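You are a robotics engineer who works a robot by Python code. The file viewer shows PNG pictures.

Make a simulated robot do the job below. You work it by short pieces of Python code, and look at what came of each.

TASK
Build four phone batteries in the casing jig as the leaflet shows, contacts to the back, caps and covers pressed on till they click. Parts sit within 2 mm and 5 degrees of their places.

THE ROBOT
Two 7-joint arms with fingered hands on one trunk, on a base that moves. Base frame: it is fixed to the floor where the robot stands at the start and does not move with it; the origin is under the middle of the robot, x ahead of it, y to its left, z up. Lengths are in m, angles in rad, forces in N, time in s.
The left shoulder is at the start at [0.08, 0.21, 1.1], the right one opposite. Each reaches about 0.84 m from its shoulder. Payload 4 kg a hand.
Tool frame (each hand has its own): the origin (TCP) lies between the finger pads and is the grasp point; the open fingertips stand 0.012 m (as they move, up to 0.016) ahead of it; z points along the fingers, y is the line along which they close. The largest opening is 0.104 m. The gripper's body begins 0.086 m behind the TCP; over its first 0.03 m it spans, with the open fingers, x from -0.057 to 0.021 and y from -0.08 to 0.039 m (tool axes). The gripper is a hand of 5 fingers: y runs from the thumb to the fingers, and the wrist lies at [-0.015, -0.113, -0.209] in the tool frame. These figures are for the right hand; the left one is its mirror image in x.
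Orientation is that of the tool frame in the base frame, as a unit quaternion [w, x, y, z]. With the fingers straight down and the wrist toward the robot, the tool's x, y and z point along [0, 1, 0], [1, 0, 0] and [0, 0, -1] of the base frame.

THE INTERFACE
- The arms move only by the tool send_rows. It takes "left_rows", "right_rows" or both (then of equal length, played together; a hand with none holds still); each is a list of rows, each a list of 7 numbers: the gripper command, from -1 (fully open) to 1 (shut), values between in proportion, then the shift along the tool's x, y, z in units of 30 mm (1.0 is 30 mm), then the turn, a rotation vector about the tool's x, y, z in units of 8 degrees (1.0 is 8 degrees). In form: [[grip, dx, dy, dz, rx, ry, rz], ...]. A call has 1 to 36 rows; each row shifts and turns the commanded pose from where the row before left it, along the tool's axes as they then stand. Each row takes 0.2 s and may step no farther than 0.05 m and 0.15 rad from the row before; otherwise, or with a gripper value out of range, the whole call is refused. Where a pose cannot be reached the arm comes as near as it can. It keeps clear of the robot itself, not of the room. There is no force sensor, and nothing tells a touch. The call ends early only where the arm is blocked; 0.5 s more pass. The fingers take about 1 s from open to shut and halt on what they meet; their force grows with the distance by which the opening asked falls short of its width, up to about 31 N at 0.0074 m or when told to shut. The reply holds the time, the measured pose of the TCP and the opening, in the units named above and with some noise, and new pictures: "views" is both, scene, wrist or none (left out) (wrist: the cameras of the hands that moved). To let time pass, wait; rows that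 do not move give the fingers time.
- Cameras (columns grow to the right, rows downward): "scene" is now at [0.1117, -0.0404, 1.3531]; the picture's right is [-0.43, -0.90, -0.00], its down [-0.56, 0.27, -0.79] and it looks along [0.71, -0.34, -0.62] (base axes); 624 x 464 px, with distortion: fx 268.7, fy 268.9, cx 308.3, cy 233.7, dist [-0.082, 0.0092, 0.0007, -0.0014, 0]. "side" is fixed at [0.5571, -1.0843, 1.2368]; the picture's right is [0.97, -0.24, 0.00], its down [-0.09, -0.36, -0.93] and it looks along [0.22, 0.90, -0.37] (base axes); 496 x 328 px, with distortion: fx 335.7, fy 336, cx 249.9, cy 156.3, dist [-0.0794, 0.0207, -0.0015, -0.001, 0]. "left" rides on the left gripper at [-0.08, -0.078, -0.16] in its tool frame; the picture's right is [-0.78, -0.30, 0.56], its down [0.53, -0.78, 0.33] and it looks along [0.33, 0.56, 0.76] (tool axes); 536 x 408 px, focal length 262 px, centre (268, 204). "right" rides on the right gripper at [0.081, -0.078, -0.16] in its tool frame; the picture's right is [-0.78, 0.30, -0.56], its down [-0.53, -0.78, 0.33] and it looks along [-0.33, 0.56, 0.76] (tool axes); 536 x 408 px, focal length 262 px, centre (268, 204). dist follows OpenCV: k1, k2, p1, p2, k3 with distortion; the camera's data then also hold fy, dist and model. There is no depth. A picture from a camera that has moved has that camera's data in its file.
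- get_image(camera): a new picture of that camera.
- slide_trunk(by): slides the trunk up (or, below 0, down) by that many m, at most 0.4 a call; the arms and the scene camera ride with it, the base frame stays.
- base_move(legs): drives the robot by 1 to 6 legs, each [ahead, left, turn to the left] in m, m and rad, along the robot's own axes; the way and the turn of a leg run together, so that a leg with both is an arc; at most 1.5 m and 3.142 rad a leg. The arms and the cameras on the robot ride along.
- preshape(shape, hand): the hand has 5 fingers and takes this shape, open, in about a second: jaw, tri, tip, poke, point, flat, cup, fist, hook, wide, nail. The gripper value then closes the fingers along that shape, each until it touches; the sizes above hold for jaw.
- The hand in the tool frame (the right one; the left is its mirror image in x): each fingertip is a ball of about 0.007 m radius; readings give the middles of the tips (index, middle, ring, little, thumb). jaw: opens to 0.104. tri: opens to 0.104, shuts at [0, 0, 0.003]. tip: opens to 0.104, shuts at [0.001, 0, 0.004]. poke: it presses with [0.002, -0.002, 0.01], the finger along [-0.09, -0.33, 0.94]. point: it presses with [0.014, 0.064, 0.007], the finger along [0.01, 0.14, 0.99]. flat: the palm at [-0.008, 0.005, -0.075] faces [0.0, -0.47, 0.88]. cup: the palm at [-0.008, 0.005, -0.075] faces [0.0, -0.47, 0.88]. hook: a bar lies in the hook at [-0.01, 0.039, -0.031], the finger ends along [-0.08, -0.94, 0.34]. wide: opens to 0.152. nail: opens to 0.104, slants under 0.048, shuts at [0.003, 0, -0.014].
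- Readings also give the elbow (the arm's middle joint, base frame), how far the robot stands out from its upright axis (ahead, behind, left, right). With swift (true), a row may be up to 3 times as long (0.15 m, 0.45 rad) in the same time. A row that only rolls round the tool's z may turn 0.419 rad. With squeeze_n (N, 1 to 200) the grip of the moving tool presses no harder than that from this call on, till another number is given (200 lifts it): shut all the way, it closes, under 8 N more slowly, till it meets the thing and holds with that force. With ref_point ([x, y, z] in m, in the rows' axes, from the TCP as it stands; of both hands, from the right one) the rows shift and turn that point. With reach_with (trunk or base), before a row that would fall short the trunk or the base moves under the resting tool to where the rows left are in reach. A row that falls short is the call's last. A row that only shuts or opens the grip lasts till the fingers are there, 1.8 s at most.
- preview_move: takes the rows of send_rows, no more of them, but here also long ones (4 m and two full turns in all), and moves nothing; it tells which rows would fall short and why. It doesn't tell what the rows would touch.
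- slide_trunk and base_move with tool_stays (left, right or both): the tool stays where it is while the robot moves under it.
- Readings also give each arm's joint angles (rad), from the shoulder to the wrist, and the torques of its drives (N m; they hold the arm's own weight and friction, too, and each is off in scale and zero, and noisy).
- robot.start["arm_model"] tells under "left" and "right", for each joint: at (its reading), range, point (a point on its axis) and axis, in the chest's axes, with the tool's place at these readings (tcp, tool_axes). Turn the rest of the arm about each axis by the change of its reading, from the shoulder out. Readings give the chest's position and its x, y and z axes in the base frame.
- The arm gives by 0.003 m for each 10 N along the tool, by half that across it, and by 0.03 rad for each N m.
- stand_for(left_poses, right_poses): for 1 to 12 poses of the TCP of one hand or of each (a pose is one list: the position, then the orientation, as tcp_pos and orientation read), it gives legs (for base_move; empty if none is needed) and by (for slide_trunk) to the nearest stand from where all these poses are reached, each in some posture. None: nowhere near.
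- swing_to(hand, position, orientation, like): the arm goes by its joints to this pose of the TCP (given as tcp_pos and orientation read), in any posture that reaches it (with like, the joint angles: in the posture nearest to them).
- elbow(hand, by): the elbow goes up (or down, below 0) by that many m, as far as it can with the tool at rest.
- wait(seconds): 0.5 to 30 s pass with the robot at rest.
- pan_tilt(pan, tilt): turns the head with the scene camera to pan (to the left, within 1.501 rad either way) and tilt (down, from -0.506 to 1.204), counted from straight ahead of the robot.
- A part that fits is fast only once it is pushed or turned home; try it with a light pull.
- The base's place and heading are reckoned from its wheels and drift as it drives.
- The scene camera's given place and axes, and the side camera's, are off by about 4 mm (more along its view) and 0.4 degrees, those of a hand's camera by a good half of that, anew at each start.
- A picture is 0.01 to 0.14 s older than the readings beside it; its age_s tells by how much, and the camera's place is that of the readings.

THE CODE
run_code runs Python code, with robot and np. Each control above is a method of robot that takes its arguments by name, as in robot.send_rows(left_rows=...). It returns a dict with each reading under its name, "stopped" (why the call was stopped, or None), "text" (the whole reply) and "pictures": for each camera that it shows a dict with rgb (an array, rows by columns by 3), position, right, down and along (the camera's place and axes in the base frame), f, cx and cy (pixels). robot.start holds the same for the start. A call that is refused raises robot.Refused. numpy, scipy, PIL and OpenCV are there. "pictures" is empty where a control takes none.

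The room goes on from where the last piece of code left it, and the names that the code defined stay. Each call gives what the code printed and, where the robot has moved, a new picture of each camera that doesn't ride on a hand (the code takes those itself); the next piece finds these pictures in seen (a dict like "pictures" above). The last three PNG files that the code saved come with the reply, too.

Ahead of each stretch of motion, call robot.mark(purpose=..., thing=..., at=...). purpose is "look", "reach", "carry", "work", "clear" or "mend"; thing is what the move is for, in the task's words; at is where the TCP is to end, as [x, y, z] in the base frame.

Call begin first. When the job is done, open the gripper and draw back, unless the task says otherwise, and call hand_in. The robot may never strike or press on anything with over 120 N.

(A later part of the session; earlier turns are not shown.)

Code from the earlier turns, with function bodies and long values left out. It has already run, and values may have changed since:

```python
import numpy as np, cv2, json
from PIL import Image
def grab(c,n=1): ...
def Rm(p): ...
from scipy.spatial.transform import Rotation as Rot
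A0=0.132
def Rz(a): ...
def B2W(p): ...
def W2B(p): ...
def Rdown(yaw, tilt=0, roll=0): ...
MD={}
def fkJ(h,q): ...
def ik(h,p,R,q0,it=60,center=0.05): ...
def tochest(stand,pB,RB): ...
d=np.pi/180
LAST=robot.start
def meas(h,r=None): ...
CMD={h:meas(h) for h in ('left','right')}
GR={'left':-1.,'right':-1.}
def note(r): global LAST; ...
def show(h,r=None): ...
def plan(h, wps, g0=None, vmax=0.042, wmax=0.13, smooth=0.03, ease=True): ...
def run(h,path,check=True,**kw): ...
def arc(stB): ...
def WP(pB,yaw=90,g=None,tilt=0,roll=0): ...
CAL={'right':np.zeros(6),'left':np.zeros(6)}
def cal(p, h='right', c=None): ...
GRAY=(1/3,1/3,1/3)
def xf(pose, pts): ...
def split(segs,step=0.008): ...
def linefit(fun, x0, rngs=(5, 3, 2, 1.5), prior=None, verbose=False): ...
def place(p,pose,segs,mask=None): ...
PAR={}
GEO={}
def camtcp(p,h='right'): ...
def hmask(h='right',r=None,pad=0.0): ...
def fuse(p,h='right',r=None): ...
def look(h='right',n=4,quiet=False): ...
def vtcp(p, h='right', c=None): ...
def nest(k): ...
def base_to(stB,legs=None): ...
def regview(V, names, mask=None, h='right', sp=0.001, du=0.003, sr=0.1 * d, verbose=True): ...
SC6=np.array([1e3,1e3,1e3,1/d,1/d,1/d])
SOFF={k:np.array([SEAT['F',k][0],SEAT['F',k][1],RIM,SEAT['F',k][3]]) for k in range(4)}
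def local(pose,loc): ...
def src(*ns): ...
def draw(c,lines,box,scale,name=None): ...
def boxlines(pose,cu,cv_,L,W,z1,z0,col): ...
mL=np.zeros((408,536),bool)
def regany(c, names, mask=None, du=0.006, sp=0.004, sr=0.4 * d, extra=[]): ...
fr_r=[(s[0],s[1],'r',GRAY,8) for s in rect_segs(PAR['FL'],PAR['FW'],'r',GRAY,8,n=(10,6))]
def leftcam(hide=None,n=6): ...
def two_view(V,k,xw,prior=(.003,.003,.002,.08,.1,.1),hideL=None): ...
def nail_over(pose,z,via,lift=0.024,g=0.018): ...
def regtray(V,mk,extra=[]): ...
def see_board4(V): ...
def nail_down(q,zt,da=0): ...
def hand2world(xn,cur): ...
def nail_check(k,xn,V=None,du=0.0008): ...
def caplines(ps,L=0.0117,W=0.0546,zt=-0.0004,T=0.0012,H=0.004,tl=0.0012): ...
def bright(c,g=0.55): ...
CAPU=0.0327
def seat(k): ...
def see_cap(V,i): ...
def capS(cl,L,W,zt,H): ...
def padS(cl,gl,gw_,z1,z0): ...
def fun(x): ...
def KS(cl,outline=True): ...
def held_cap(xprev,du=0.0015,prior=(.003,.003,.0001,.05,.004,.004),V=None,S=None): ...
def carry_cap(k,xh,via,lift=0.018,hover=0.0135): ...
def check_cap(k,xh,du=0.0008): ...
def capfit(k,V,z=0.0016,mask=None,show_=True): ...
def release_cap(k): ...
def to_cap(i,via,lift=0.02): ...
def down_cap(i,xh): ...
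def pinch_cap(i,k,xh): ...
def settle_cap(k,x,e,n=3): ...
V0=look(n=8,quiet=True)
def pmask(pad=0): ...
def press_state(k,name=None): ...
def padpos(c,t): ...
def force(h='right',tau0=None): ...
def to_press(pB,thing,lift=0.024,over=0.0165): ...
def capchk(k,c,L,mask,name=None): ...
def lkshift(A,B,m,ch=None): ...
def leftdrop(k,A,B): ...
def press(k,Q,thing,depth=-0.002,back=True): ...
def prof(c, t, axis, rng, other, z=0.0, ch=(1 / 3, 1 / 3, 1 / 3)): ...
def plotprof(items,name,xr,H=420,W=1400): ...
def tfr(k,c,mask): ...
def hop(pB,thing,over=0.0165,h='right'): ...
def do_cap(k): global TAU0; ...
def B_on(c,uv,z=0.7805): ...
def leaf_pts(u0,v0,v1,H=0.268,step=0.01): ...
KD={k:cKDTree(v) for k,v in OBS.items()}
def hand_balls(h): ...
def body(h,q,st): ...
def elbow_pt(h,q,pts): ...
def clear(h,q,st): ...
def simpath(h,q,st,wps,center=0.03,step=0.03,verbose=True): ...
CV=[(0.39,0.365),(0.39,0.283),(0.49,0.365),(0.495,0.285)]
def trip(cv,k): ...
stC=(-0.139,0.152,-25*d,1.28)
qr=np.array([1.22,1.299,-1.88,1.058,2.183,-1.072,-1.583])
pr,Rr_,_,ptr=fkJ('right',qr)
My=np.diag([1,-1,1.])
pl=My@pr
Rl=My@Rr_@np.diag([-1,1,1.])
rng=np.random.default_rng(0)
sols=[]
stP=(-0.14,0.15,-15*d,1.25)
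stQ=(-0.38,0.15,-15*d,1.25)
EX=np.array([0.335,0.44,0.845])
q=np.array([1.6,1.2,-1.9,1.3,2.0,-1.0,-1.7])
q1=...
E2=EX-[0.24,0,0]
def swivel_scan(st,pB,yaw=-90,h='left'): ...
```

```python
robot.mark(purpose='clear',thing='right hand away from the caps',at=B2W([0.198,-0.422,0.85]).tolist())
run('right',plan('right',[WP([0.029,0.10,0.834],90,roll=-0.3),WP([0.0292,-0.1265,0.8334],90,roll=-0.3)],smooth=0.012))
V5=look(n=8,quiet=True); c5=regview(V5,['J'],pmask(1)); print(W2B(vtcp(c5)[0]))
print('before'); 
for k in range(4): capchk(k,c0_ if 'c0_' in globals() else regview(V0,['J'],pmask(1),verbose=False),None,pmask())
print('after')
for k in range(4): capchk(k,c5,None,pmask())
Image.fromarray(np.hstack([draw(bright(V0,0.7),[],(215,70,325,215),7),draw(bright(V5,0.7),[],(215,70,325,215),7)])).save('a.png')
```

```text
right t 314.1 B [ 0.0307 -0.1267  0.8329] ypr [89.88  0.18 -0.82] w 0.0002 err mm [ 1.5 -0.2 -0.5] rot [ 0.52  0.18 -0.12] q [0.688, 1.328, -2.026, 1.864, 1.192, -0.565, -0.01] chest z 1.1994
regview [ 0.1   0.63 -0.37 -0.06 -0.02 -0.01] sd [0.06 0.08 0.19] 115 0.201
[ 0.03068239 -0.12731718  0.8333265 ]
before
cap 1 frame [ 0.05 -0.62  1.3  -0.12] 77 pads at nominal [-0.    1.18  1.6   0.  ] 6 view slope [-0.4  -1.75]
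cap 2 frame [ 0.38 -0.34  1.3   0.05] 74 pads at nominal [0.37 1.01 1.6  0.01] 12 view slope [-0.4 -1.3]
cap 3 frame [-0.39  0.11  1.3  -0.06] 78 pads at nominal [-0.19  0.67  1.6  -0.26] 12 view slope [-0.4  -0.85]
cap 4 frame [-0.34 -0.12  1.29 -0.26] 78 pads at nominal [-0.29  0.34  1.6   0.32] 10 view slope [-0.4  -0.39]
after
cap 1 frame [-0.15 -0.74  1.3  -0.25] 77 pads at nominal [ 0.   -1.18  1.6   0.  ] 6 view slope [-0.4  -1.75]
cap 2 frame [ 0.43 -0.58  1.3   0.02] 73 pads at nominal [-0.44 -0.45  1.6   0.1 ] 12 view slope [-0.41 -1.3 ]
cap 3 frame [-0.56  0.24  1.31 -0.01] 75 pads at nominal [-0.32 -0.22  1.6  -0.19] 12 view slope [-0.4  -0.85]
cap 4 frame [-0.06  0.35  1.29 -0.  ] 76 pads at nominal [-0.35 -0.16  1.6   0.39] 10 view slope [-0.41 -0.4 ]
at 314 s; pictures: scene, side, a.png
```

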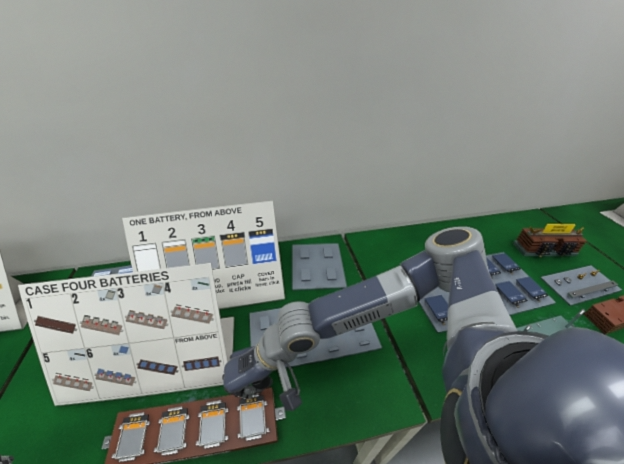

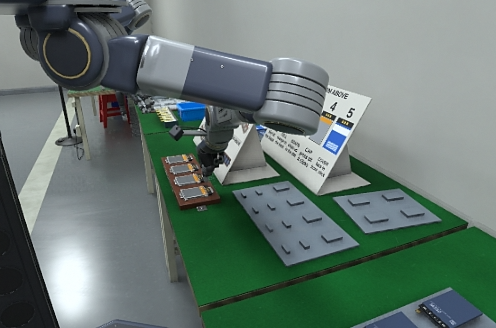

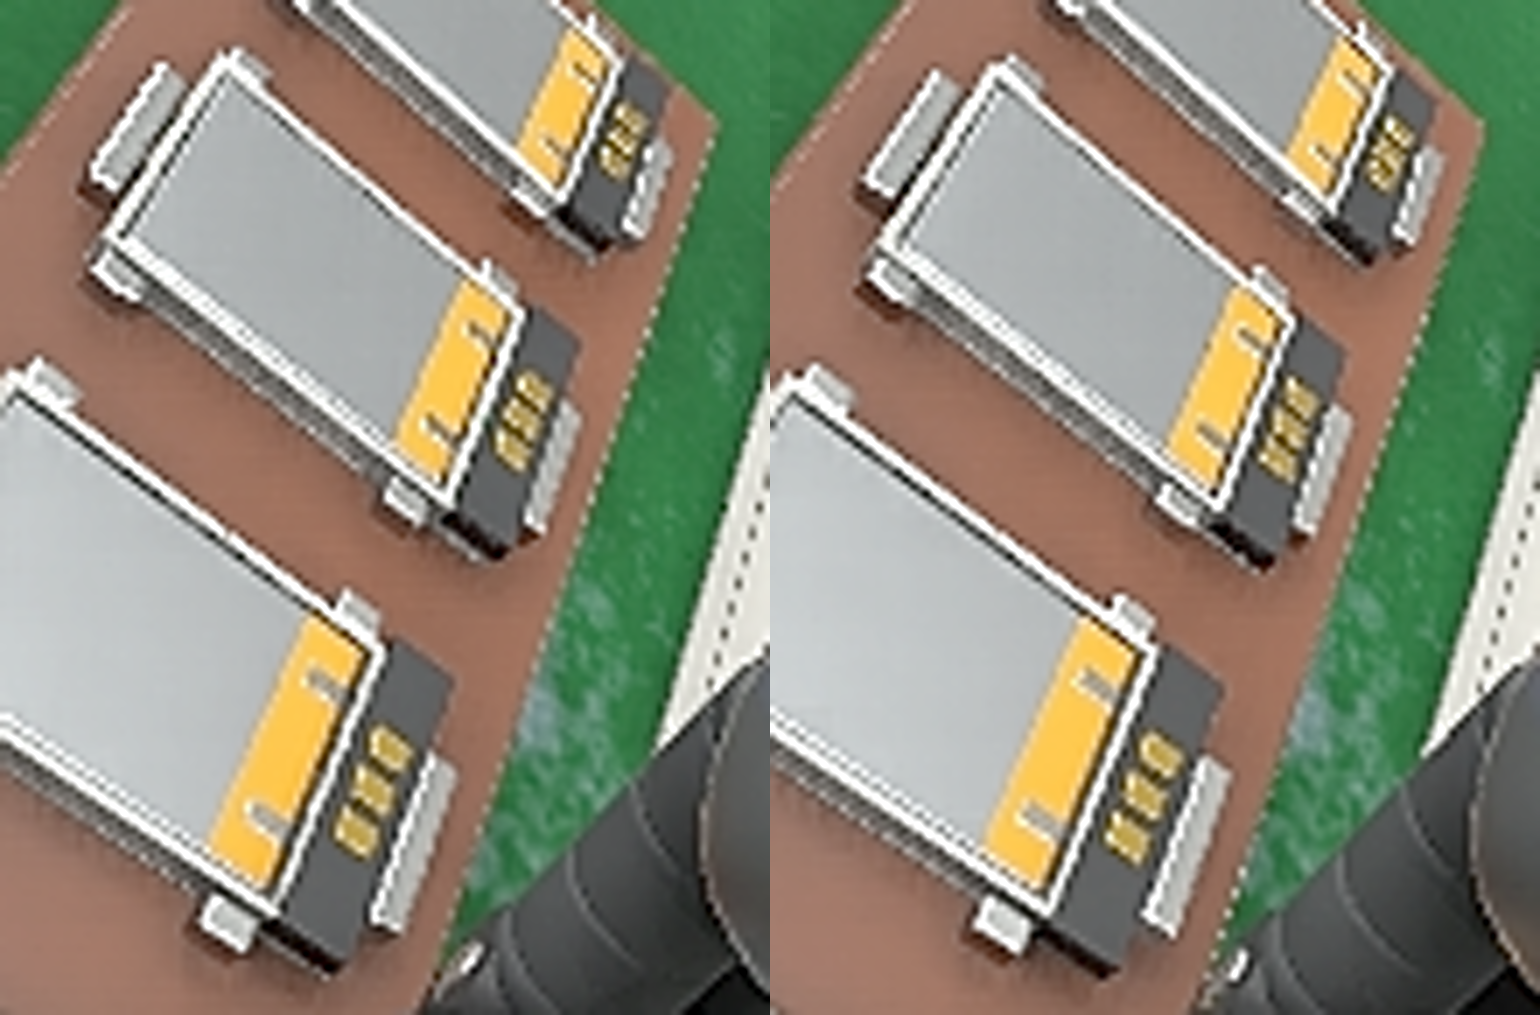

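```python
SOFF[3]=np.array([-0.00008,0.00035,0.0013,0]); SOFF[1]=np.array([0.00045,-0.00045,0.0013,0])
LV=[]  # left camera views of the jig, for its calibration
Lf=fuse(grab('left',8),'left'); Lf['mask']=mL.copy(); LV.append(Lf)
run('right',plan('right',[WP([0.06,-0.22,0.848],97),WP([0.198,-0.422,0.85],120)],smooth=0.04))
robot.mark(purpose='reach',thing='first cover (trunk up, left arm into working posture)',at=B2W([0.39,0.365,0.80]).tolist())
old={h:meas(h)[0] for h in CMD}; r=note(robot.slide_trunk(by=0.05))
for h in CMD: CMD[h]=(CMD[h][0]+[0,0,0.05],CMD[h][1]); show(h)
print(r['time'],r['chest position'])
# target of the left hand: the exit pose of stand P, taken relative to the present stand
x,y,th=LAST['robot x, y, heading']; stN=tuple(W2B([x,y,0])[:2])+(th-A0,1.25); print(stN)
def restand(pB,yaw,stA,stB):
    p=Rz(stB[2]-stA[2])@(np.array(pB)-[stA[0],stA[1],stA[3]])+[stB[0],stB[1],stB[3]]; return p,yaw+(stB[2]-stA[2])/d
pT,yT=restand([0.335,0.44,0.90],-90,stP,stN); print(pT,yT)
qT=ik('left',*tochest(stN,pT,Rdown(yT*d)),np.array([1.52,1.1,-1.7,1.3,1.8,-1.4,-1.6]),center=0.01)[0]; print(qT.round(2))
q0=np.array(LAST['left_joint angles'])
def jpath(qa,qb,st,h='left',n=10):
    for s in np.linspace(0,1,n+1):
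        q=qa+(qb-qa)*s; p=Rz(st[2])@fkJ(h,q)[0]+[st[0],st[1],st[3]]; print(round(s,1),p.round(2),clear(h,q,st))
jpath(q0,qT,stN)
```

```text
right t 316.7 B [ 0.1989 -0.421   0.8494] ypr [120.01  -0.22  -0.29] w 0.0002 err mm [ 0.9  1.  -0.6] rot [ 0.36 -0.05  0.01] q [1.044, 1.363, -1.782, 1.033, 2.126, -1.48, -1.937] chest z 1.2003
left t 317.9 B [-0.1219  0.271   0.9806] ypr [-50.01   0.08 -20.05] w 0.1038 err mm [ 2.8 -0.3 -2.5] rot [ 0.03 -0.03 -0.25] q [0.548, 1.772, 2.246, 1.449, -1.74, -1.93, -2.976] chest z 1.2472
right t 317.9 B [ 0.2012 -0.4216  0.8982] ypr [120.01  -0.18  -0.18] w 0.0002 err mm [ 3.2  0.4 -1.8] rot [ 0.25 -0.07  0.01] q [1.042, 1.377, -1.794, 1.035, 2.143, -1.477, -1.939] chest z 1.2472
317.9 [0.2909, -0.3846, 1.2472]
(np.float64(-0.33020174223840315), np.float64(-0.20807567695509976), np.float64(0.2617662200455537), 1.25)
[-0.06382347  0.28056286  0.9       ] -60.00190037229697
[ 1.54  1.14 -1.56  1.35  1.79 -1.46 -1.55]
0.0 [-0.13  0.27  0.98] (np.float64(0.256), 'hand', 'L1')
0.1 [-0.21  0.4   1.01] (np.float64(0.281), 'hand', 'box')
0.2 [-0.29  0.51  1.09] (np.float64(0.35), 'hand', 'box')
0.3 [-0.34  0.57  1.2 ] (np.float64(0.367), 'elbow', 'L1')
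0.4 [-0.33  0.6   1.32] (np.float64(0.381), 'elbow', 'L1')
0.5 [-0.26  0.6   1.38] (np.float64(0.4), 'elbow', 'L1')
0.6 [-0.16  0.59  1.37] (np.float64(0.421), 'elbow', 'box')
0.7 [-0.06  0.56  1.28] (np.float64(0.366), 'hand', 'L1')
0.8 [-0.02  0.5   1.14] (np.float64(0.246), 'hand', 'L1')
0.9 [-0.02  0.4   1.  ] (np.float64(0.171), 'hand', 'L1')
1.0 [-0.07  0.28  0.9 ] (np.float64(0.161), 'hand', 'L1')
at 318 s; pictures: scene, side
```

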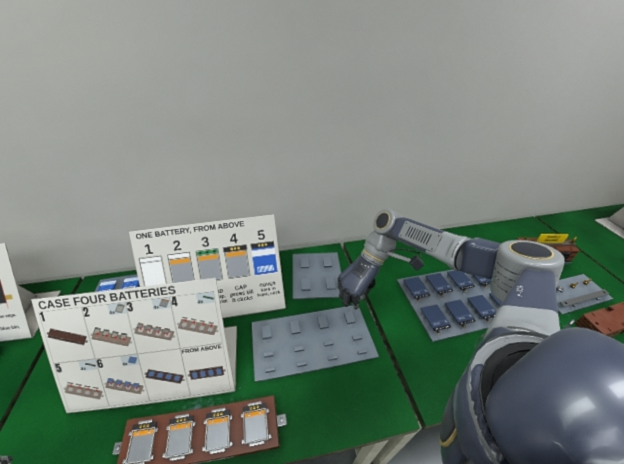

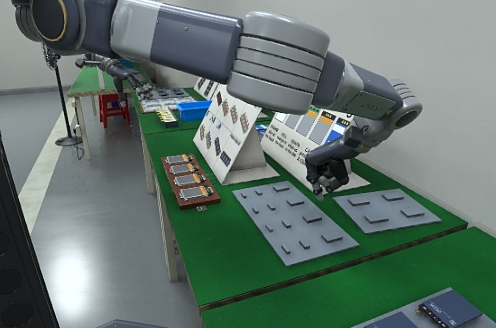

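```python
from scipy.optimize import minimize
q0=np.array(LAST['left_joint angles'])
def tcpB(q,st=stN): return Rz(st[2])@fkJ('left',q)[0]+[st[0],st[1],st[3]]
def legstat(qa,qb,n=10):
    P=np.array([tcpB(qa+(qb-qa)*s) for s in np.linspace(0,1,n+1)]); a,b=P[0],P[-1]; t=np.clip((P-a)@(b-a)/((b-a)@(b-a)+1e-9),0,1)
    return np.linalg.norm(np.diff(P,axis=0),axis=1).sum(),np.linalg.norm(P-a-t[:,None]*(b-a),axis=1).max(),min(a[2],b[2])-P[:,2].min(),P
def cost(qm):
    c=0
    for qa,qb in ((q0,qm),(qm,qT)):
        L,dv,sk,P=legstat(qa,qb); c+=L+30*max(dv-0.14,0)**2*10+300*max(sk-0.02,0)**2+30*(np.maximum(0.9-P[:,2],0)**2).sum()+30*(np.maximum(P[:,0]+0.03,0)**2).sum()+0.05*np.abs(qb-qa).max()
    return c
lo,hi=MD['left']['lo']+0.25,MD['left']['hi']-0.25; best=[]
for q3 in (-1,0,1):
    s=minimize(cost,np.array([1.0,1.3,q3,0.4,-q3*0.9+0.2,-1.2,-2.3]),bounds=list(zip(lo,hi)),method='L-BFGS-B',options=dict(maxiter=40)); best.append((s.fun,s.x)); print(round(s.fun,3),s.x.round(2))
qm=min(best,key=lambda b:b[0])[1]
for qa,qb in ((q0,qm),(qm,qT)): print(np.round(legstat(qa,qb)[:3],3)); jpath(qa,qb,stN,n=5)
```

```text
0.96 [ 0.25  0.81  0.35  0.49 -1.34 -1.76 -1.08]
0.958 [ 0.28  0.81  0.23  0.51 -1.22 -1.76 -0.96]
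0.958 [ 0.28  0.81  0.24  0.5  -1.23 -1.76 -0.97]
[0.364 0.136 0.   ]
0.0 [-0.13  0.27  0.98] (np.float64(0.256), 'hand', 'L1')
0.2 [-0.19  0.35  0.97] (np.float64(0.268), 'hand', 'box')
0.4 [-0.21  0.41  0.99] (np.float64(0.23), 'hand', 'box')
0.6 [-0.19  0.45  0.99] (np.float64(0.188), 'hand', 'box')
0.8 [-0.13  0.44  0.96] (np.float64(0.125), 'wrist', 'L1')
1.0 [-0.1  0.4  0.9] (np.float64(0.016), 'wrist', 'L1')
[0.34  0.107 0.001]
0.0 [-0.1  0.4  0.9] (np.float64(0.016), 'wrist', 'L1')
0.2 [-0.09  0.46  0.9 ] (np.float64(0.084), 'hand', 'box')
0.4 [-0.05  0.49  0.92] (np.float64(0.077), 'hand', 'box')
0.6 [-0.02  0.47  0.92] (np.float64(0.101), 'hand', 'box')
0.8 [-0.03  0.4   0.91] (np.float64(0.116), 'hand', 'L1')
1.0 [-0.07  0.28  0.9 ] (np.float64(0.161), 'hand', 'L1')
at 318 s; pictures: none, as the robot has not moved
```

```python
def clr(q,st=stN,h='left'):
    b=body(h,q,st); m=9
    for part,(P,r) in b.items():
        m=min(m,(KD['L1'].query(P)[0]-r).min()); over=P[:,0]>-0.12
        if over.any(): m=min(m,(P[:,2]-r-0.78)[over].min()+0.02)
    return m
def cost2(qm): return cost(qm)+sum(60*max(0.13-clr(qa+(qb-qa)*s),0)**2 for qa,qb,s in ((q0,qm,0.7),(q0,qm,1),(qm,qT,0.3),(qm,qT,0.6)))
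best=[]
for x0_ in ([1.0,1.3,0,0.4,0.2,-1.2,-2.3],[0.9,1.0,0.3,0.5,-1.2,-1.7,-1.0],[1.0,1.2,-0.5,0.3,0.8,-1.5,-2.0]):
    s=minimize(cost2,np.array(x0_),bounds=list(zip(lo,hi)),method='L-BFGS-B',options=dict(maxiter=25)); best.append((s.fun,s.x)); print(round(s.fun,3),s.x.round(2))
qm=min(best,key=lambda b:b[0])[1]
for qa,qb in ((q0,qm),(qm,qT)): print(np.round(legstat(qa,qb)[:3],3)); jpath(qa,qb,stN,n=5)
```

```text
1.006 [ 0.67  1.03  0.17  0.75 -0.47 -1.76 -0.9 ]
0.984 [ 0.47  1.02  0.28  0.62 -0.93 -1.76 -1.01]
1.01 [ 0.74  1.06  0.33  0.75 -0.23 -1.76 -1.06]
[0.371 0.121 0.   ]
0.0 [-0.13  0.27  0.98] (np.float64(0.256), 'hand', 'L1')
0.2 [-0.19  0.36  0.98] (np.float64(0.27), 'hand', 'box')
0.4 [-0.21  0.44  1.  ] (np.float64(0.247), 'hand', 'box')
0.6 [-0.19  0.48  1.02] (np.float64(0.216), 'hand', 'box')
0.8 [-0.14  0.48  1.  ] (np.float64(0.166), 'hand', 'box')
1.0 [-0.1   0.46  0.94] (np.float64(0.107), 'hand', 'box')
[0.376 0.097 0.   ]
0.0 [-0.1   0.46  0.94] (np.float64(0.107), 'hand', 'box')
0.2 [-0.08  0.51  0.97] (np.float64(0.106), 'hand', 'box')
0.4 [-0.05  0.53  0.98] (np.float64(0.123), 'hand', 'box')
0.6 [-0.03  0.49  0.97] (np.float64(0.129), 'hand', 'box')
0.8 [-0.03  0.41  0.93] (np.float64(0.132), 'hand', 'L1')
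1.0 [-0.07  0.28  0.9 ] (np.float64(0.161), 'hand', 'L1')
at 318 s; pictures: none, as the robot has not moved
```

```python
def R2q(R): x,y,z,w=Rot.from_matrix(R).as_quat(); return [float(w),float(x),float(y),float(z)]
def worldpose(h,q):
    C=np.array(LAST['chest axes']).T; p,R=fkJ(h,q)[:2]; return np.array(LAST['chest position'])+C@p,C@R
note(robot.preshape(shape='tri',hand='left')); GR['left']=-1
Lf=fuse(grab('left',8),'left'); Lf['mask']=mL.copy(); LV.append(Lf)
p,R=worldpose('left',qm); print(W2B(p))
r=note(robot.swing_to(hand='left',position=[float(a) for a in p],orientation=R2q(R),like=[float(a) for a in qm])); CMD['left']=(p,R); show('left'); print(r['text'][:200])
q1=np.array(LAST['left_joint angles']); print(np.round(legstat(q1,qT)[:3],3)); jpath(q1,qT,stN,n=5)
assert not r['stopped'] and np.abs(q1-qm).max()<0.35
p,R=B2W(pT),Rdown(A0+yT*d)
r=note(robot.swing_to(hand='left',position=[float(a) for a in p],orientation=R2q(R),like=[float(a) for a in qT])); CMD['left']=(p,R); show('left'); print(r['text'][:200])
VL=look('left',6); Image.fromarray(VL['rgb'].astype(np.uint8)).resize((1072,816),Image.LANCZOS).save('a.png')
```

```text
[-0.10253277  0.45843925  0.94085245]
left t 322.6 B [-0.1027  0.4587  0.9418] ypr [-7.57 14.82 74.8 ] w 0.1023 err mm [-0.2  0.2  0.9] rot [ 0.23  0.06 -0.2 ] q [0.478, 1.012, 0.255, 0.613, -0.906, -1.754, -1.004] chest z 1.2498
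time: 322.6
left_tcp_pos: [0.4246, 0.3059, 0.9418]
left_orientation: [-0.498, 0.501, 0.613, -0.354]
left_gripper_width: 0.1023
left_shape: tri
left_fingertips: [[-0.0086, 0.0585, 0.0032], [0.0092, 0.0
[0.373 0.095 0.   ]
0.0 [-0.11  0.46  0.94] (np.float64(0.105), 'hand', 'box')
0.2 [-0.09  0.51  0.96] (np.float64(0.104), 'hand', 'box')
0.4 [-0.05  0.53  0.98] (np.float64(0.12), 'hand', 'box')
0.6 [-0.03  0.49  0.97] (np.float64(0.127), 'hand', 'box')
0.8 [-0.03  0.41  0.93] (np.float64(0.132), 'hand', 'L1')
1.0 [-0.07  0.28  0.9 ] (np.float64(0.161), 'hand', 'L1')
left t 326.4 B [-0.0639  0.2811  0.9005] ypr [-60.13   0.22  -0.07] w 0.1023 err mm [-0.1  0.5  0.5] rot [ 0.04 -0.22 -0.13] q [1.538, 1.086, -1.485, 1.353, 1.724, -1.508, -1.541] chest z 1.2497
time: 326.4
left_tcp_pos: [0.4868, 0.1351, 0.9005]
left_orientation: [0.0, 0.947, 0.322, 0.002]
left_gripper_width: 0.1023
left_shape: tri
left_fingertips: [[-0.0086, 0.0585, 0.0032], [0.0092, 0.0592,
cam tcp [-0.0651  0.2822  0.8994] [-60.24   0.12   0.03] minus read [-1.11  1.16 -1.08] minus cmd [-1.23  1.69 -0.58] tips [[-0.0086, 0.0585, 0.0032], [0.0092, 0.0592, 0.0045]] [-0.0002, -0.06, 0.0021]
at 326 s; pictures: scene, side, a.png
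```

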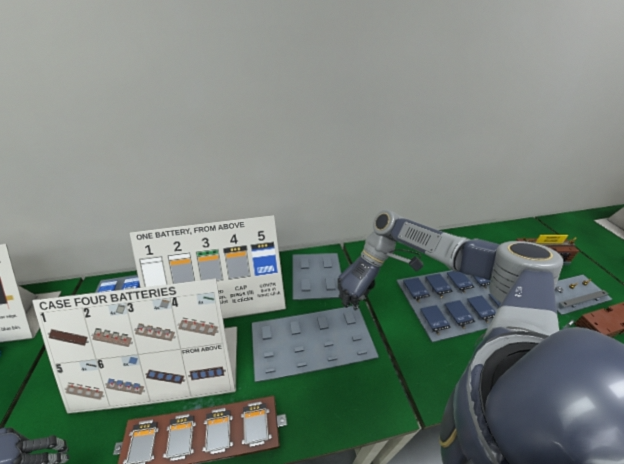

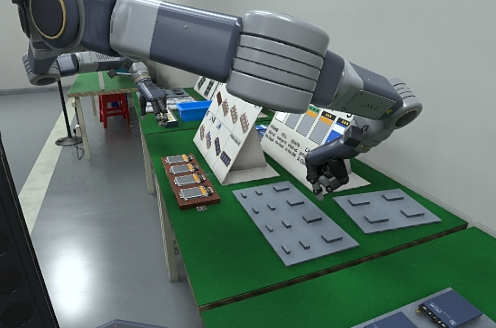

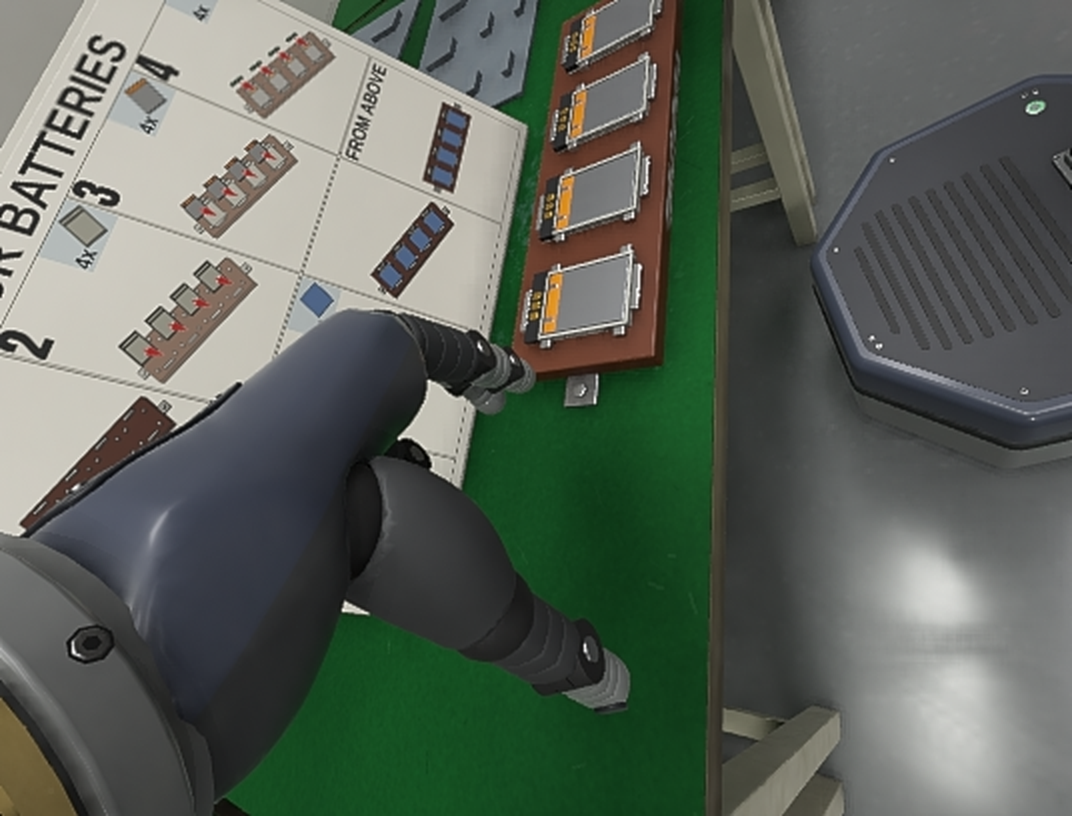

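```python
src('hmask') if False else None
VL['mask']=hmask('left',pad=0.002); LV.append(VL)
def jigframes():
    segs=[]
    for pose,S in [(nest(k)+SOFF[k],fr_r) for k in range(4)]+[GEO['J'](PAR)]:
        A=xf(pose,[s[0] for s in S]); B=xf(pose,[s[1] for s in S]); segs+=[(A[i],B[i])+tuple(s[2:]) for i,s in enumerate(S)]
    return segs
print(len(fr_r),len(GEO['J'](PAR)[1]),fr_r[0],GEO['J'](PAR)[1][0])
for V_ in LV:
    q,inf=regany(cal(V_,'left'),[],V_['mask'],du=0.006,extra=[(nest(k)+SOFF[k],fr_r) for k in range(4)])
    t,R=camtcp(V_,'left'); print('  mount shift in tool axes',(R.T@(q['position']-V_['position'])*1e3).round(2),'turn',(cv2.Rodrigues(Rm(V_)@Rm(q).T)[0].ravel()/d).round(2))
cq=q
for n,uv in dict(footA=(838,712),footB=(838,735),rfoot=(808,243)).items(): print(n,B_on(cq,np.array(uv)/2,0.0))
for z in (0.15,0.2,0.25): print(z,[ (Rz(-stN[2])@(B_on(cq,np.array(uv)/2,z)-[stN[0],stN[1],0]))[:2].round(3).tolist() for uv in ((812,255),(858,395),(1028,445),(878,147),(1040,72))])
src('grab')
```

```text
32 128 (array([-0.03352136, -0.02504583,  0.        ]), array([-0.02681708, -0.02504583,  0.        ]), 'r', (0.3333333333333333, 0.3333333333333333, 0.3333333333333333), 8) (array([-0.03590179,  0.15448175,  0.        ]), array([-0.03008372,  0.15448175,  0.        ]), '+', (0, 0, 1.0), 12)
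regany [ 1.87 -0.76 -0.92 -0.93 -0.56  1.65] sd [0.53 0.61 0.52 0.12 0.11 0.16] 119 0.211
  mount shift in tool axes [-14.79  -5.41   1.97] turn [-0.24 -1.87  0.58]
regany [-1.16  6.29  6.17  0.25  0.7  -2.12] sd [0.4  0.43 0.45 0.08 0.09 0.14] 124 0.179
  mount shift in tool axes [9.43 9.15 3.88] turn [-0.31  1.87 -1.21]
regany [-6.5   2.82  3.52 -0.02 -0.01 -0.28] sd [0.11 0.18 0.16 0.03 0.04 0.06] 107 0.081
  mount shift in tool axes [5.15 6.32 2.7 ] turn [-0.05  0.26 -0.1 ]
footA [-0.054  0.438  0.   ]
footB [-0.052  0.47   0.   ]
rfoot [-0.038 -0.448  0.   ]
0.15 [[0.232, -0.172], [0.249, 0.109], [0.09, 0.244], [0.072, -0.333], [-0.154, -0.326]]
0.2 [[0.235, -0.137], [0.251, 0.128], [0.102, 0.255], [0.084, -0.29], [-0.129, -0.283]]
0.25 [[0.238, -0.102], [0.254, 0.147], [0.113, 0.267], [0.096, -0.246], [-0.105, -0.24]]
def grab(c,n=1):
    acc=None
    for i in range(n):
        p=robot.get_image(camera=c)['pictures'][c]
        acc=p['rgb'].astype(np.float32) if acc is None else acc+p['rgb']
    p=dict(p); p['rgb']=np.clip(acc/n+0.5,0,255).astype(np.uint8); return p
at 326 s; pictures: none, as the robot has not moved
```

```python
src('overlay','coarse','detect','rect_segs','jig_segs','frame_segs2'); print(PAR.keys())
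def outl(c,scale=4,box=None):
    Ls=[]
    for k in range(4):
        f=nest(k)+SOFF[k]; Ls+=boxlines(f,0,0,0.0768,0.0519,0,0,(255,0,0))+sum([boxlines(local(f,[CAPU,0,0.0014]),0,p,0.0059,0.005,0,0,(0,255,255)) for p in (-0.008,0,0.008)],[])
    return draw(bright(c,0.8),Ls,box,scale)
Image.fromarray(np.hstack([outl(cal(LV[2],'left'),5,(240,0,360,200)),outl(cq,5,(240,0,360,200))])).save('a.png')
Image.fromarray(np.hstack([outl(cal(LV[0],'left'),5,(270,60,410,240)),outl(cal(LV[1],'left'),5,(270,70,410,250))])).save('b.png')
```

```text
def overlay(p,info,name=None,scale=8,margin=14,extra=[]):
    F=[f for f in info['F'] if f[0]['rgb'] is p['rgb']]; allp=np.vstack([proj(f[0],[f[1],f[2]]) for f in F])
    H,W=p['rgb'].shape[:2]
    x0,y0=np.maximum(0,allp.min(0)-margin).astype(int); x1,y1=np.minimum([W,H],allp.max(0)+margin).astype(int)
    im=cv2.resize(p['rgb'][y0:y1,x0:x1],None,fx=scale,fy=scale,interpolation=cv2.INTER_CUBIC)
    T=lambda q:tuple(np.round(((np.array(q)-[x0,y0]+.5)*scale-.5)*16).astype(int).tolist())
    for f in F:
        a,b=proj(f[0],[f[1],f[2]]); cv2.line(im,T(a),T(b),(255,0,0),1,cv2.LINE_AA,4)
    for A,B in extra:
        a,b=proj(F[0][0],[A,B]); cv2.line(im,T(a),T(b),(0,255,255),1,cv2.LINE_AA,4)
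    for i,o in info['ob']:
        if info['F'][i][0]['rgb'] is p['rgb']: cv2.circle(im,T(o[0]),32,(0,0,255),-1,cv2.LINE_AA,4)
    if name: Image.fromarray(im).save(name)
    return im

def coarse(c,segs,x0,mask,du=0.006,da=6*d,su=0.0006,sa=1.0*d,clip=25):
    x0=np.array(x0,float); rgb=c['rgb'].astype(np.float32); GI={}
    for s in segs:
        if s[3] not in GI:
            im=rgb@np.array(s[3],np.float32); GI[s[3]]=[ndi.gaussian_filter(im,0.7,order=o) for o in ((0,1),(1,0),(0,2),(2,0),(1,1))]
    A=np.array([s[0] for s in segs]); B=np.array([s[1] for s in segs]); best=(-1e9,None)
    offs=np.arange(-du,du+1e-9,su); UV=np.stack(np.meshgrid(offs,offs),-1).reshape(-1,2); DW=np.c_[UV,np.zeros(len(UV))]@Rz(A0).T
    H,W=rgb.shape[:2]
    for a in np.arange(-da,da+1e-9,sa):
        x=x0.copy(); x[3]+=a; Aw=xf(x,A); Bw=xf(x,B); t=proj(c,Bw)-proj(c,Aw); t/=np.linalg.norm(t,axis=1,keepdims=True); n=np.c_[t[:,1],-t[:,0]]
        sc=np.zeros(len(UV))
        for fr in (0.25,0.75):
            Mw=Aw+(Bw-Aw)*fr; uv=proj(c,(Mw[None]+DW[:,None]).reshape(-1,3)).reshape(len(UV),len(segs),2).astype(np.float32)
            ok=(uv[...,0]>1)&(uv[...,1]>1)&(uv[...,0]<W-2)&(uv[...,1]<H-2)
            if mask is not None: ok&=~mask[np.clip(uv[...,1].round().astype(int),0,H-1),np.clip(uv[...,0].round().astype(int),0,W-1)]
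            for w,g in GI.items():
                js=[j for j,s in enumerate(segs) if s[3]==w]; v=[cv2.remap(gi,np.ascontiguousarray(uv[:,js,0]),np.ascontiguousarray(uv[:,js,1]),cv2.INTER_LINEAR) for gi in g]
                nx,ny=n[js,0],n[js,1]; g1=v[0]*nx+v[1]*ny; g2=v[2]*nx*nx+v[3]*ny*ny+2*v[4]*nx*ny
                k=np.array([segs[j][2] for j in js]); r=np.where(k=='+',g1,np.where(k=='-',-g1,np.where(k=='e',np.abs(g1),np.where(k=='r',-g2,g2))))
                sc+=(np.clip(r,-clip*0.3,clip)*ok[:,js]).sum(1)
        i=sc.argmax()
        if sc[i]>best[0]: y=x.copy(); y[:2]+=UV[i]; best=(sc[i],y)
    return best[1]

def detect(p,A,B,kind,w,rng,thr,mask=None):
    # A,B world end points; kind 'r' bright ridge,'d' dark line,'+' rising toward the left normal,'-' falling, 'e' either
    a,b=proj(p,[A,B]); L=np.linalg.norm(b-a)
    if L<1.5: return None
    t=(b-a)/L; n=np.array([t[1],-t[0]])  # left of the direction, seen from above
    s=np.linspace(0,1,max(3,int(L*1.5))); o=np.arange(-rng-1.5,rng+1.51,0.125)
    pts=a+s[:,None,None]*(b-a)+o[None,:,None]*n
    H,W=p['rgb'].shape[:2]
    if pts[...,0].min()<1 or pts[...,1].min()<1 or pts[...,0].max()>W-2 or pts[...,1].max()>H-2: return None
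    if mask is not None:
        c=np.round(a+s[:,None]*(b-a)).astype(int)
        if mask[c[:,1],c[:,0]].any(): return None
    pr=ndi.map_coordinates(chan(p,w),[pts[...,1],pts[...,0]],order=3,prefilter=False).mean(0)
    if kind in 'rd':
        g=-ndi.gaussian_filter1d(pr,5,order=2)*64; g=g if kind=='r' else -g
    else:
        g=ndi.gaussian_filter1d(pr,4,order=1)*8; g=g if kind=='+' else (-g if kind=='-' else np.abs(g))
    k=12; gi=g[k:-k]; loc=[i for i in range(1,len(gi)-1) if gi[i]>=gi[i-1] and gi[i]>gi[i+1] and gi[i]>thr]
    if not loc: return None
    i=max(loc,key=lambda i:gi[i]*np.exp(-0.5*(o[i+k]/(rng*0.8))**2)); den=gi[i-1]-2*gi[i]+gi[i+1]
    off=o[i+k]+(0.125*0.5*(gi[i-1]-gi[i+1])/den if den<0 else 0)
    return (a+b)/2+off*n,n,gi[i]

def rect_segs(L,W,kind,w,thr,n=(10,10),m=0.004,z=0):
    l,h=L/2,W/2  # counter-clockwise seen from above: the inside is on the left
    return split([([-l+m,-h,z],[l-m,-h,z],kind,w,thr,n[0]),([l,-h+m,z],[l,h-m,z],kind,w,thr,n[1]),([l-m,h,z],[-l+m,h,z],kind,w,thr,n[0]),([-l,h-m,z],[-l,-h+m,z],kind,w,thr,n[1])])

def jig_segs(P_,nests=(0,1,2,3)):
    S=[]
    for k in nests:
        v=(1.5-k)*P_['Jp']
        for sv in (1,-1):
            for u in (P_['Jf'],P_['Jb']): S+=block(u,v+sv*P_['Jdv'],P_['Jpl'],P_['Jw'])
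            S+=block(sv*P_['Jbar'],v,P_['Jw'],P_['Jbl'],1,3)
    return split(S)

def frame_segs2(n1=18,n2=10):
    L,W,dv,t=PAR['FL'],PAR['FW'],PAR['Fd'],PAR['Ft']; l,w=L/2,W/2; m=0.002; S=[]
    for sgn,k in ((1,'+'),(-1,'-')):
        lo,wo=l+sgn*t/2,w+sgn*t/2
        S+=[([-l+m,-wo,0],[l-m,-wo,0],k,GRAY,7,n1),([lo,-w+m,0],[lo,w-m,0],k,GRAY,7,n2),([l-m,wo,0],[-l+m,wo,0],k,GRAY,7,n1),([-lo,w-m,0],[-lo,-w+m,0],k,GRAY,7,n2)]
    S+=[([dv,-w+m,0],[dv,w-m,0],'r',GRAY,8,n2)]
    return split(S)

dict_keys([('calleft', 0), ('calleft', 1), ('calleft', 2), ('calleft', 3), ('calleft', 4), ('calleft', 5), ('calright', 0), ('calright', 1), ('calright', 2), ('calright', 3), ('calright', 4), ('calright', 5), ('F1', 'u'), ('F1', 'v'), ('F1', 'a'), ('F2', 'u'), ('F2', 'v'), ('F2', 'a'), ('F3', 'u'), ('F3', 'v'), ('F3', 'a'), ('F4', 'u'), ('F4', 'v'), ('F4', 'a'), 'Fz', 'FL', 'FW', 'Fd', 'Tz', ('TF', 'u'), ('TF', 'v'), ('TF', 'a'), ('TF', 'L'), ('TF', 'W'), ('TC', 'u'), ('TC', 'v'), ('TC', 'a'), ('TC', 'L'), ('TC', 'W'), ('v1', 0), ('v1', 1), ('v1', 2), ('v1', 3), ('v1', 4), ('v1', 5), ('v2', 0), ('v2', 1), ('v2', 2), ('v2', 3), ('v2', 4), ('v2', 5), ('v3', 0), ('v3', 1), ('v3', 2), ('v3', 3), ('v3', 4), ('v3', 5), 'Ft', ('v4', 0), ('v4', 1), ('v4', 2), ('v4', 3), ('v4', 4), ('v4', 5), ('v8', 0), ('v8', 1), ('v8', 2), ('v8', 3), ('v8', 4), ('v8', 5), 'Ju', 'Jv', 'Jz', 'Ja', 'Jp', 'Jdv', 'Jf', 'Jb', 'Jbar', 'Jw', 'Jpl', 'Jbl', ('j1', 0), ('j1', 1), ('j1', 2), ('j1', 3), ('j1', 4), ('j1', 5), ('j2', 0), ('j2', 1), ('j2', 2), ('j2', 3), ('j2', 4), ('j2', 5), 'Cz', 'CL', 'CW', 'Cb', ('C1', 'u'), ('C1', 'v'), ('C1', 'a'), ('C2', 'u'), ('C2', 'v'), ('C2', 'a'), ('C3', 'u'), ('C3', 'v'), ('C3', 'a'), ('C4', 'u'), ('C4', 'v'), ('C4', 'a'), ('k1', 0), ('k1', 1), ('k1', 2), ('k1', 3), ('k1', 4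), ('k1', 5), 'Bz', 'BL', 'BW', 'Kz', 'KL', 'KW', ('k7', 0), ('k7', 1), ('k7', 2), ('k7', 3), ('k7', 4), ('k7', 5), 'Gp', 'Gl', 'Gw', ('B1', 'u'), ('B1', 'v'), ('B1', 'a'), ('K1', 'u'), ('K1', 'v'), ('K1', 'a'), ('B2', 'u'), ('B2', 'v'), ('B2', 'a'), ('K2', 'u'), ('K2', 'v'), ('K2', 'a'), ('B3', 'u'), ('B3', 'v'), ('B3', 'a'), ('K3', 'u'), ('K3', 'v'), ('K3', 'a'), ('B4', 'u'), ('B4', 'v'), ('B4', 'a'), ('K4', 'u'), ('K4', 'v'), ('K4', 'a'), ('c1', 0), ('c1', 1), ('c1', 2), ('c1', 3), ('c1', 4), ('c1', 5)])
at 326 s; pictures: a.png, b.png
```

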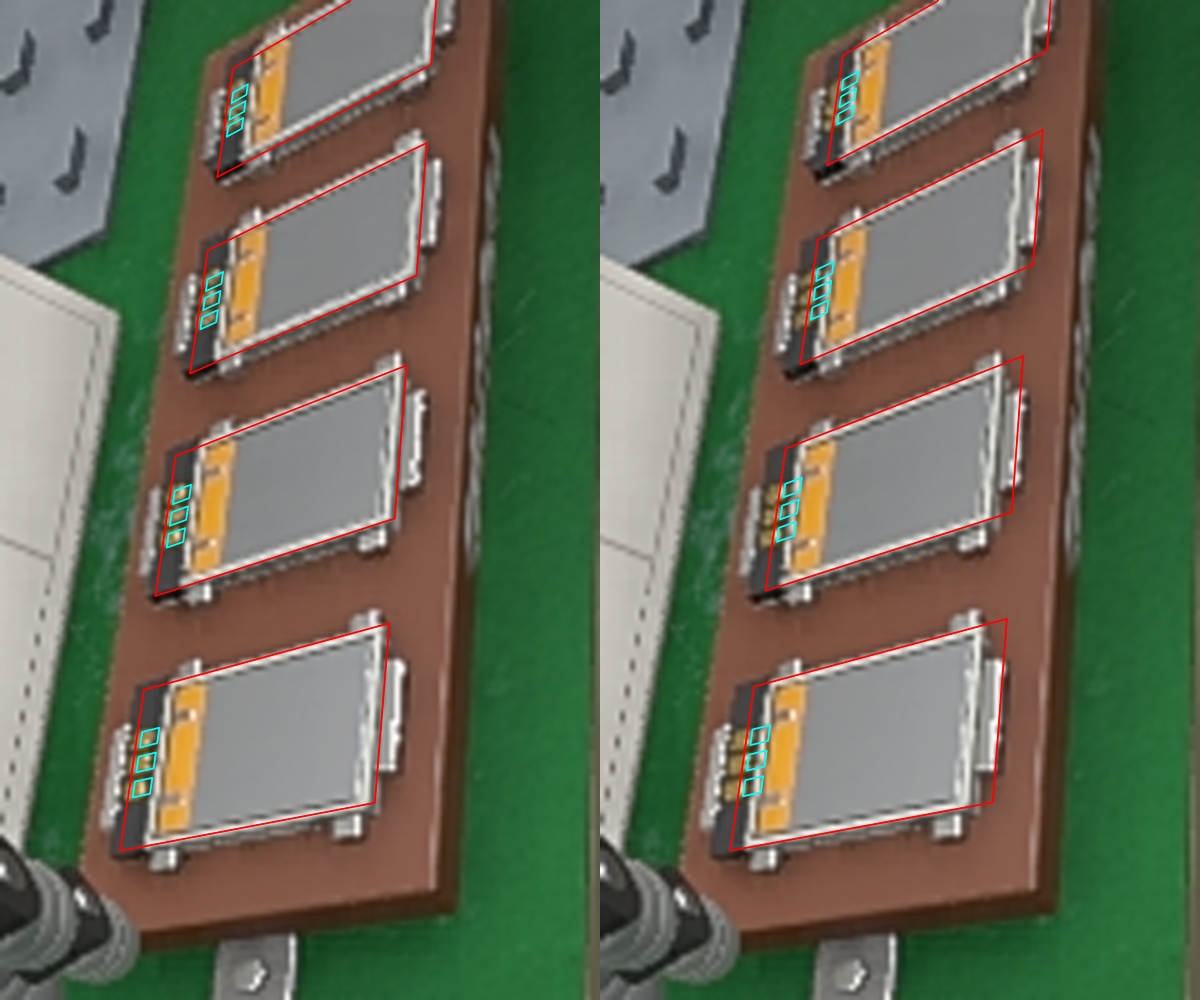

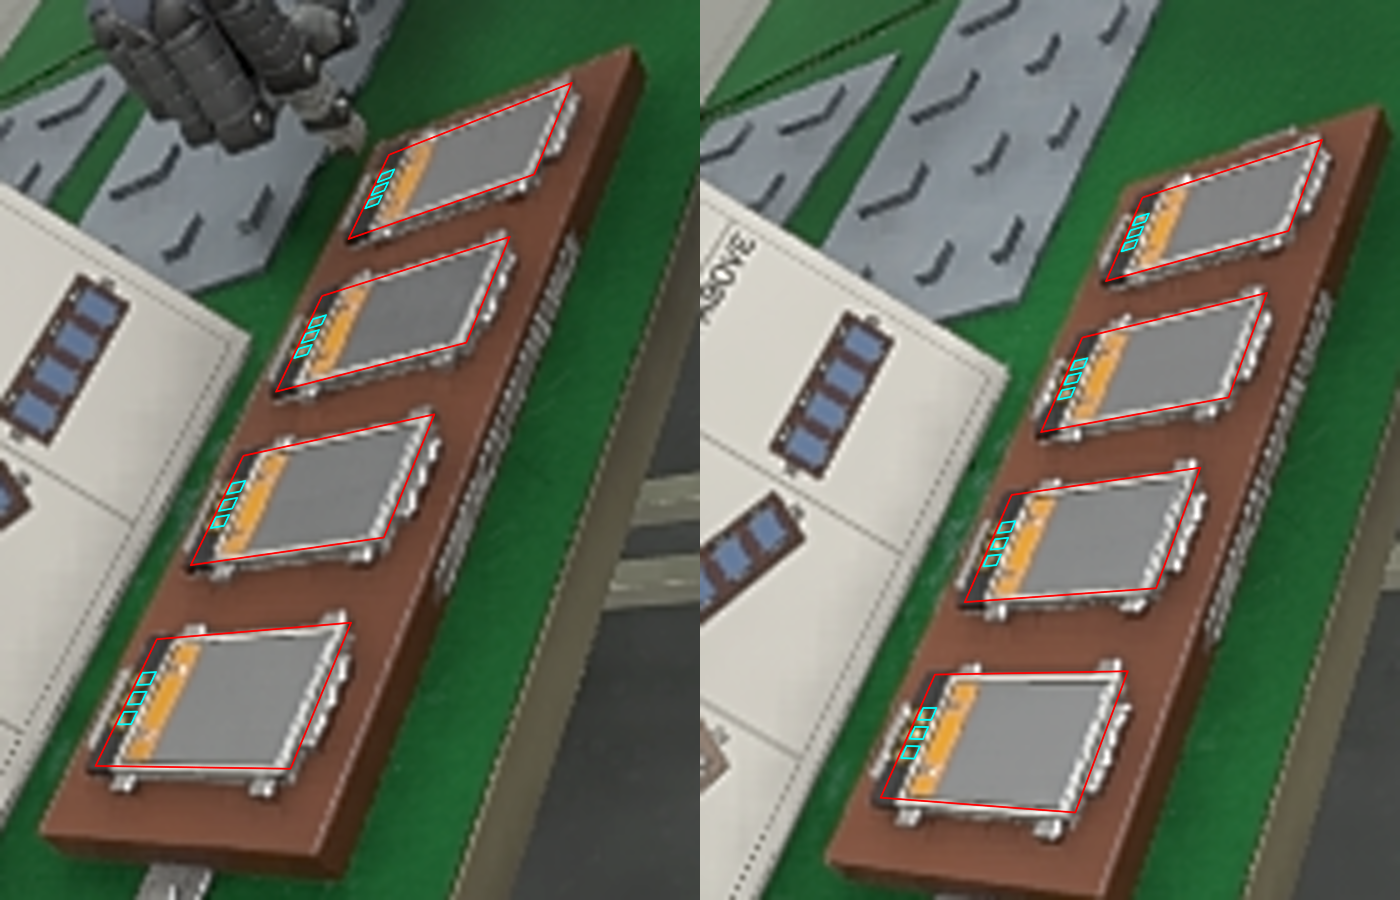

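```python
def capped_r(n1=8,n2=6):
    l,w,dv=PAR['FL']/2,PAR['FW']/2,PAR['Fd']; m=0.004
    return split([([-l+m,-w,0],[dv-m,-w,0],'r',GRAY,8,n1),([dv,-w+m,0],[dv,w-m,0],'r',GRAY,8,n2),([dv-m,w,0],[-l+m,w,0],'r',GRAY,8,n1),([-l,w-m,0],[-l,-w+m,0],'r',GRAY,8,n2)])
print(PAR['FL'],PAR['FW'],PAR['Fd'],PAR['Ft'])
CR=capped_r()
def shiftcam(c,x):
    q=dict(c); M=cv2.Rodrigues(np.array(x[3:6]))[0]; t,R=camtcp(c,'left'); q['position']=t+x[:3]+M@(c['position']-t)
    for k in ('right','down','along'): q[k]=M@c[k]
    return q
def funcal(x):
    F=[]
    for j,V_ in enumerate(LV):
        c=cal(shiftcam(V_,x[6+6*j:12+6*j]),'left',x[:6])
        for k in range(4): F+=place(c,nest(k)+SOFF[k],CR,V_['mask'])
    return F
x,info=linefit(funcal,np.zeros(24),rngs=(2.0,1.5,1.0),prior=np.r_[[0.002]*3,[0.23*d]*3,([0.0006]*3+[0.07*d]*3)*3]*0.8)
print((x.reshape(4,6)*SC6).round(2),(info['sd'][:6]*SC6).round(2),info['n'],info['N'],info['rms'])
CAL['left']=x[:6].copy()
Image.fromarray(np.hstack([outl(cal(LV[2],'left'),5,(240,0,360,200)),outl(cal(LV[1],'left'),5,(270,60,410,260))])).save('a.png')
cq=cal(LV[2],'left')
for n,uv in dict(footA=(838,712),footB=(838,735),rfoot=(808,243),l1_bl=(343,608)).items(): print(n,B_on(cq,np.array(uv)/2,0.0 if 'foot' in n else 0.7805))
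```

```text
0.07504271186615852 0.05009165588563638 0.02668560326014649 0.0018280393743978715
[[-5.52  0.65  1.6  -0.31 -0.32 -0.08]
 [-0.2   0.25  0.1  -0.02 -0.02  0.01]
 [-0.35 -0.38 -0.07 -0.   -0.02  0.02]
 [ 1.53 -0.09 -0.28  0.05  0.03  0.01]] [0.35 0.28 0.39 0.04 0.04 0.03] 326 336 0.096
footA [-0.057  0.441  0.   ]
footB [-0.056  0.474  0.   ]
rfoot [-0.037 -0.445  0.   ]
l1_bl [0.192 0.347 0.78 ]
at 326 s; pictures: a.png
```

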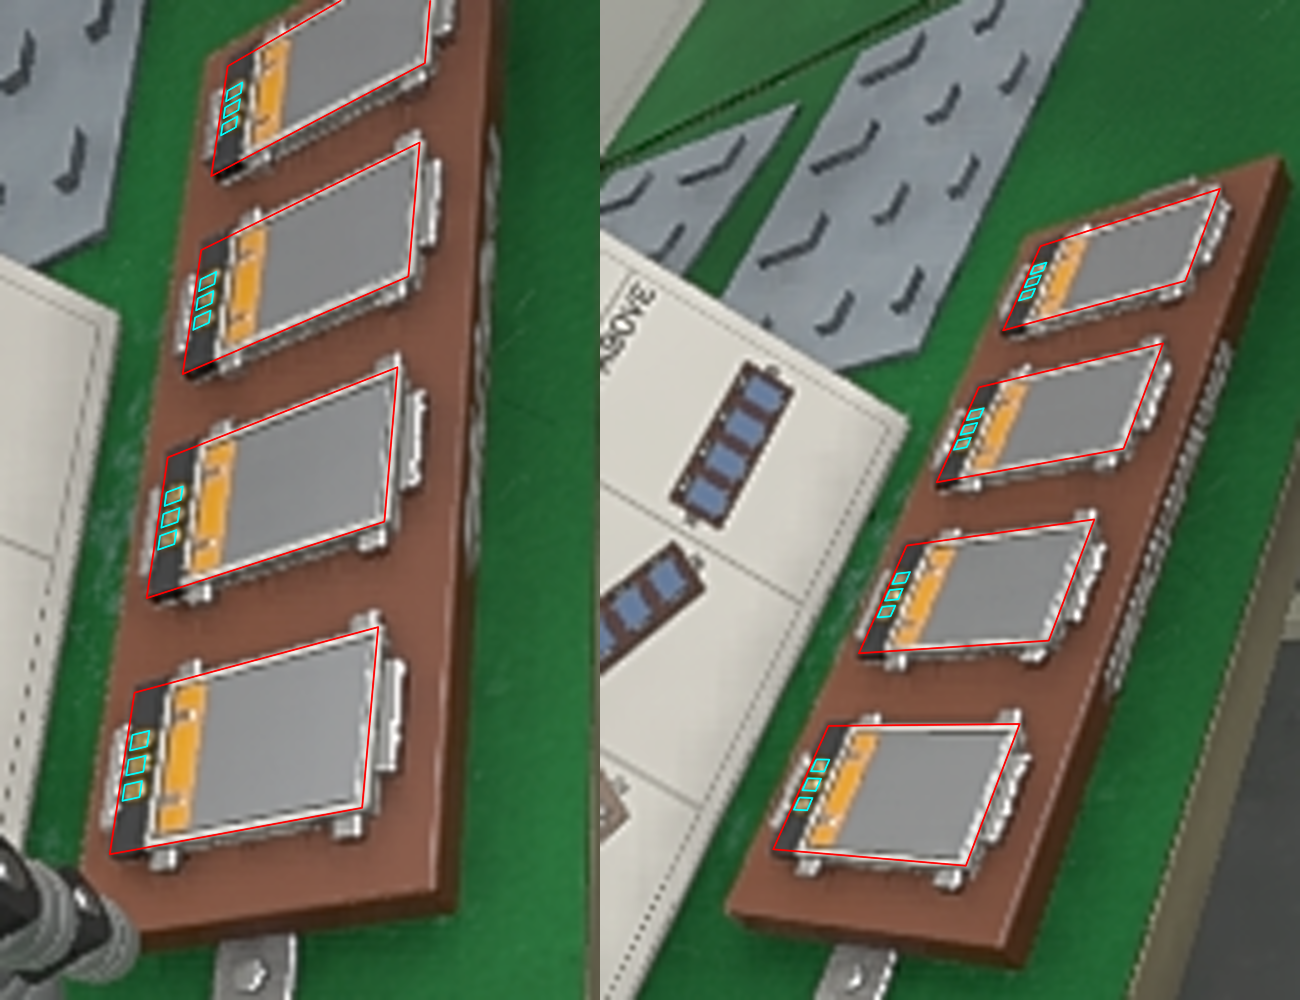

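```python
stP=(-0.14,0.145,-15*d,1.25); stQ=(-0.38,0.145,-15*d,1.25)
def stand_now():
    x,y,th=LAST['robot x, y, heading']; return tuple(W2B([x,y,0])[:2])+(th-A0,LAST['chest position'][2])
def sweep(stB,n=6):
    s0=stand_now(); a,b,t=arc(stB); worst=(9,)
    for f in np.linspace(0,1,n+1):
        th=t*f; V=np.eye(2)*f if abs(t)<1e-4 else np.array([[np.sin(th),-(1-np.cos(th))],[1-np.cos(th),np.sin(th)]])/t
        p=np.array(s0[:2])+Rz(s0[2])[:2,:2]@V@[a,b]; st=(p[0],p[1],s0[2]+th,s0[3])
        for h in ('left','right'): worst=min(worst,clear(h,np.array(LAST[h+'_joint angles']),st)+(h,round(f,2)))
    return worst
print(sweep(stQ)); assert sweep(stQ)[0]>0.025
robot.mark(purpose='reach',thing='first cover (drive to the left part of the bench)',at=B2W([0.39,0.365,0.80]).tolist())
r=base_to(stQ); print(r['time'])
VL=look('left',6); VR=look('right',6); Sc=grab('scene',6)
Image.fromarray(np.hstack([VL['rgb'],VR['rgb']]).astype(np.uint8)).resize((1608,612),Image.LANCZOS).save('a.png')
```

```text
(np.float64(0.058), 'hand', 'L1', 'left', np.float64(1.0))
left t 328.9 B [0.1003 0.428  0.8994] ypr [-90.35   0.24   0.1 ] w 0.1023 err mm [0.2 0.5 0.5] rot [-0.07 -0.22 -0.13] q [1.536, 1.086, -1.484, 1.351, 1.724, -1.508, -1.541] chest z 1.251
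right t 328.9 B [-0.0251 -0.3117  0.8974] ypr [89.65 -0.13 -0.22] w 0.0002 err mm [ 2.6 -1.  -1.5] rot [ 0.18 -0.18  0.01] q [1.04, 1.368, -1.792, 1.028, 2.136, -1.475, -1.943] chest z 1.251
base B [-0.376  0.143  0.   ] -15.311367734717514
328.9
cam tcp [0.0984 0.4282 0.9009] [-90.42   0.07   0.06] minus read [-1.89  0.16  1.52] minus cmd [-1.73  0.67  2.02] tips [[-0.0086, 0.0585, 0.0032], [0.0092, 0.0592, 0.0045]] [-0.0002, -0.06, 0.0021]
cam tcp [-0.0251 -0.3117  0.8978] [89.7  -0.27 -0.06] minus read [0.02 0.07 0.36] minus cmd [ 2.66 -0.97 -1.14] tips [[0.0022, 0.0001, 0.0035], [-0.008, -0.0039, -0.0469]] [0.0062, -0.0033, -0.0415]
at 329 s; pictures: scene, side, a.png
```

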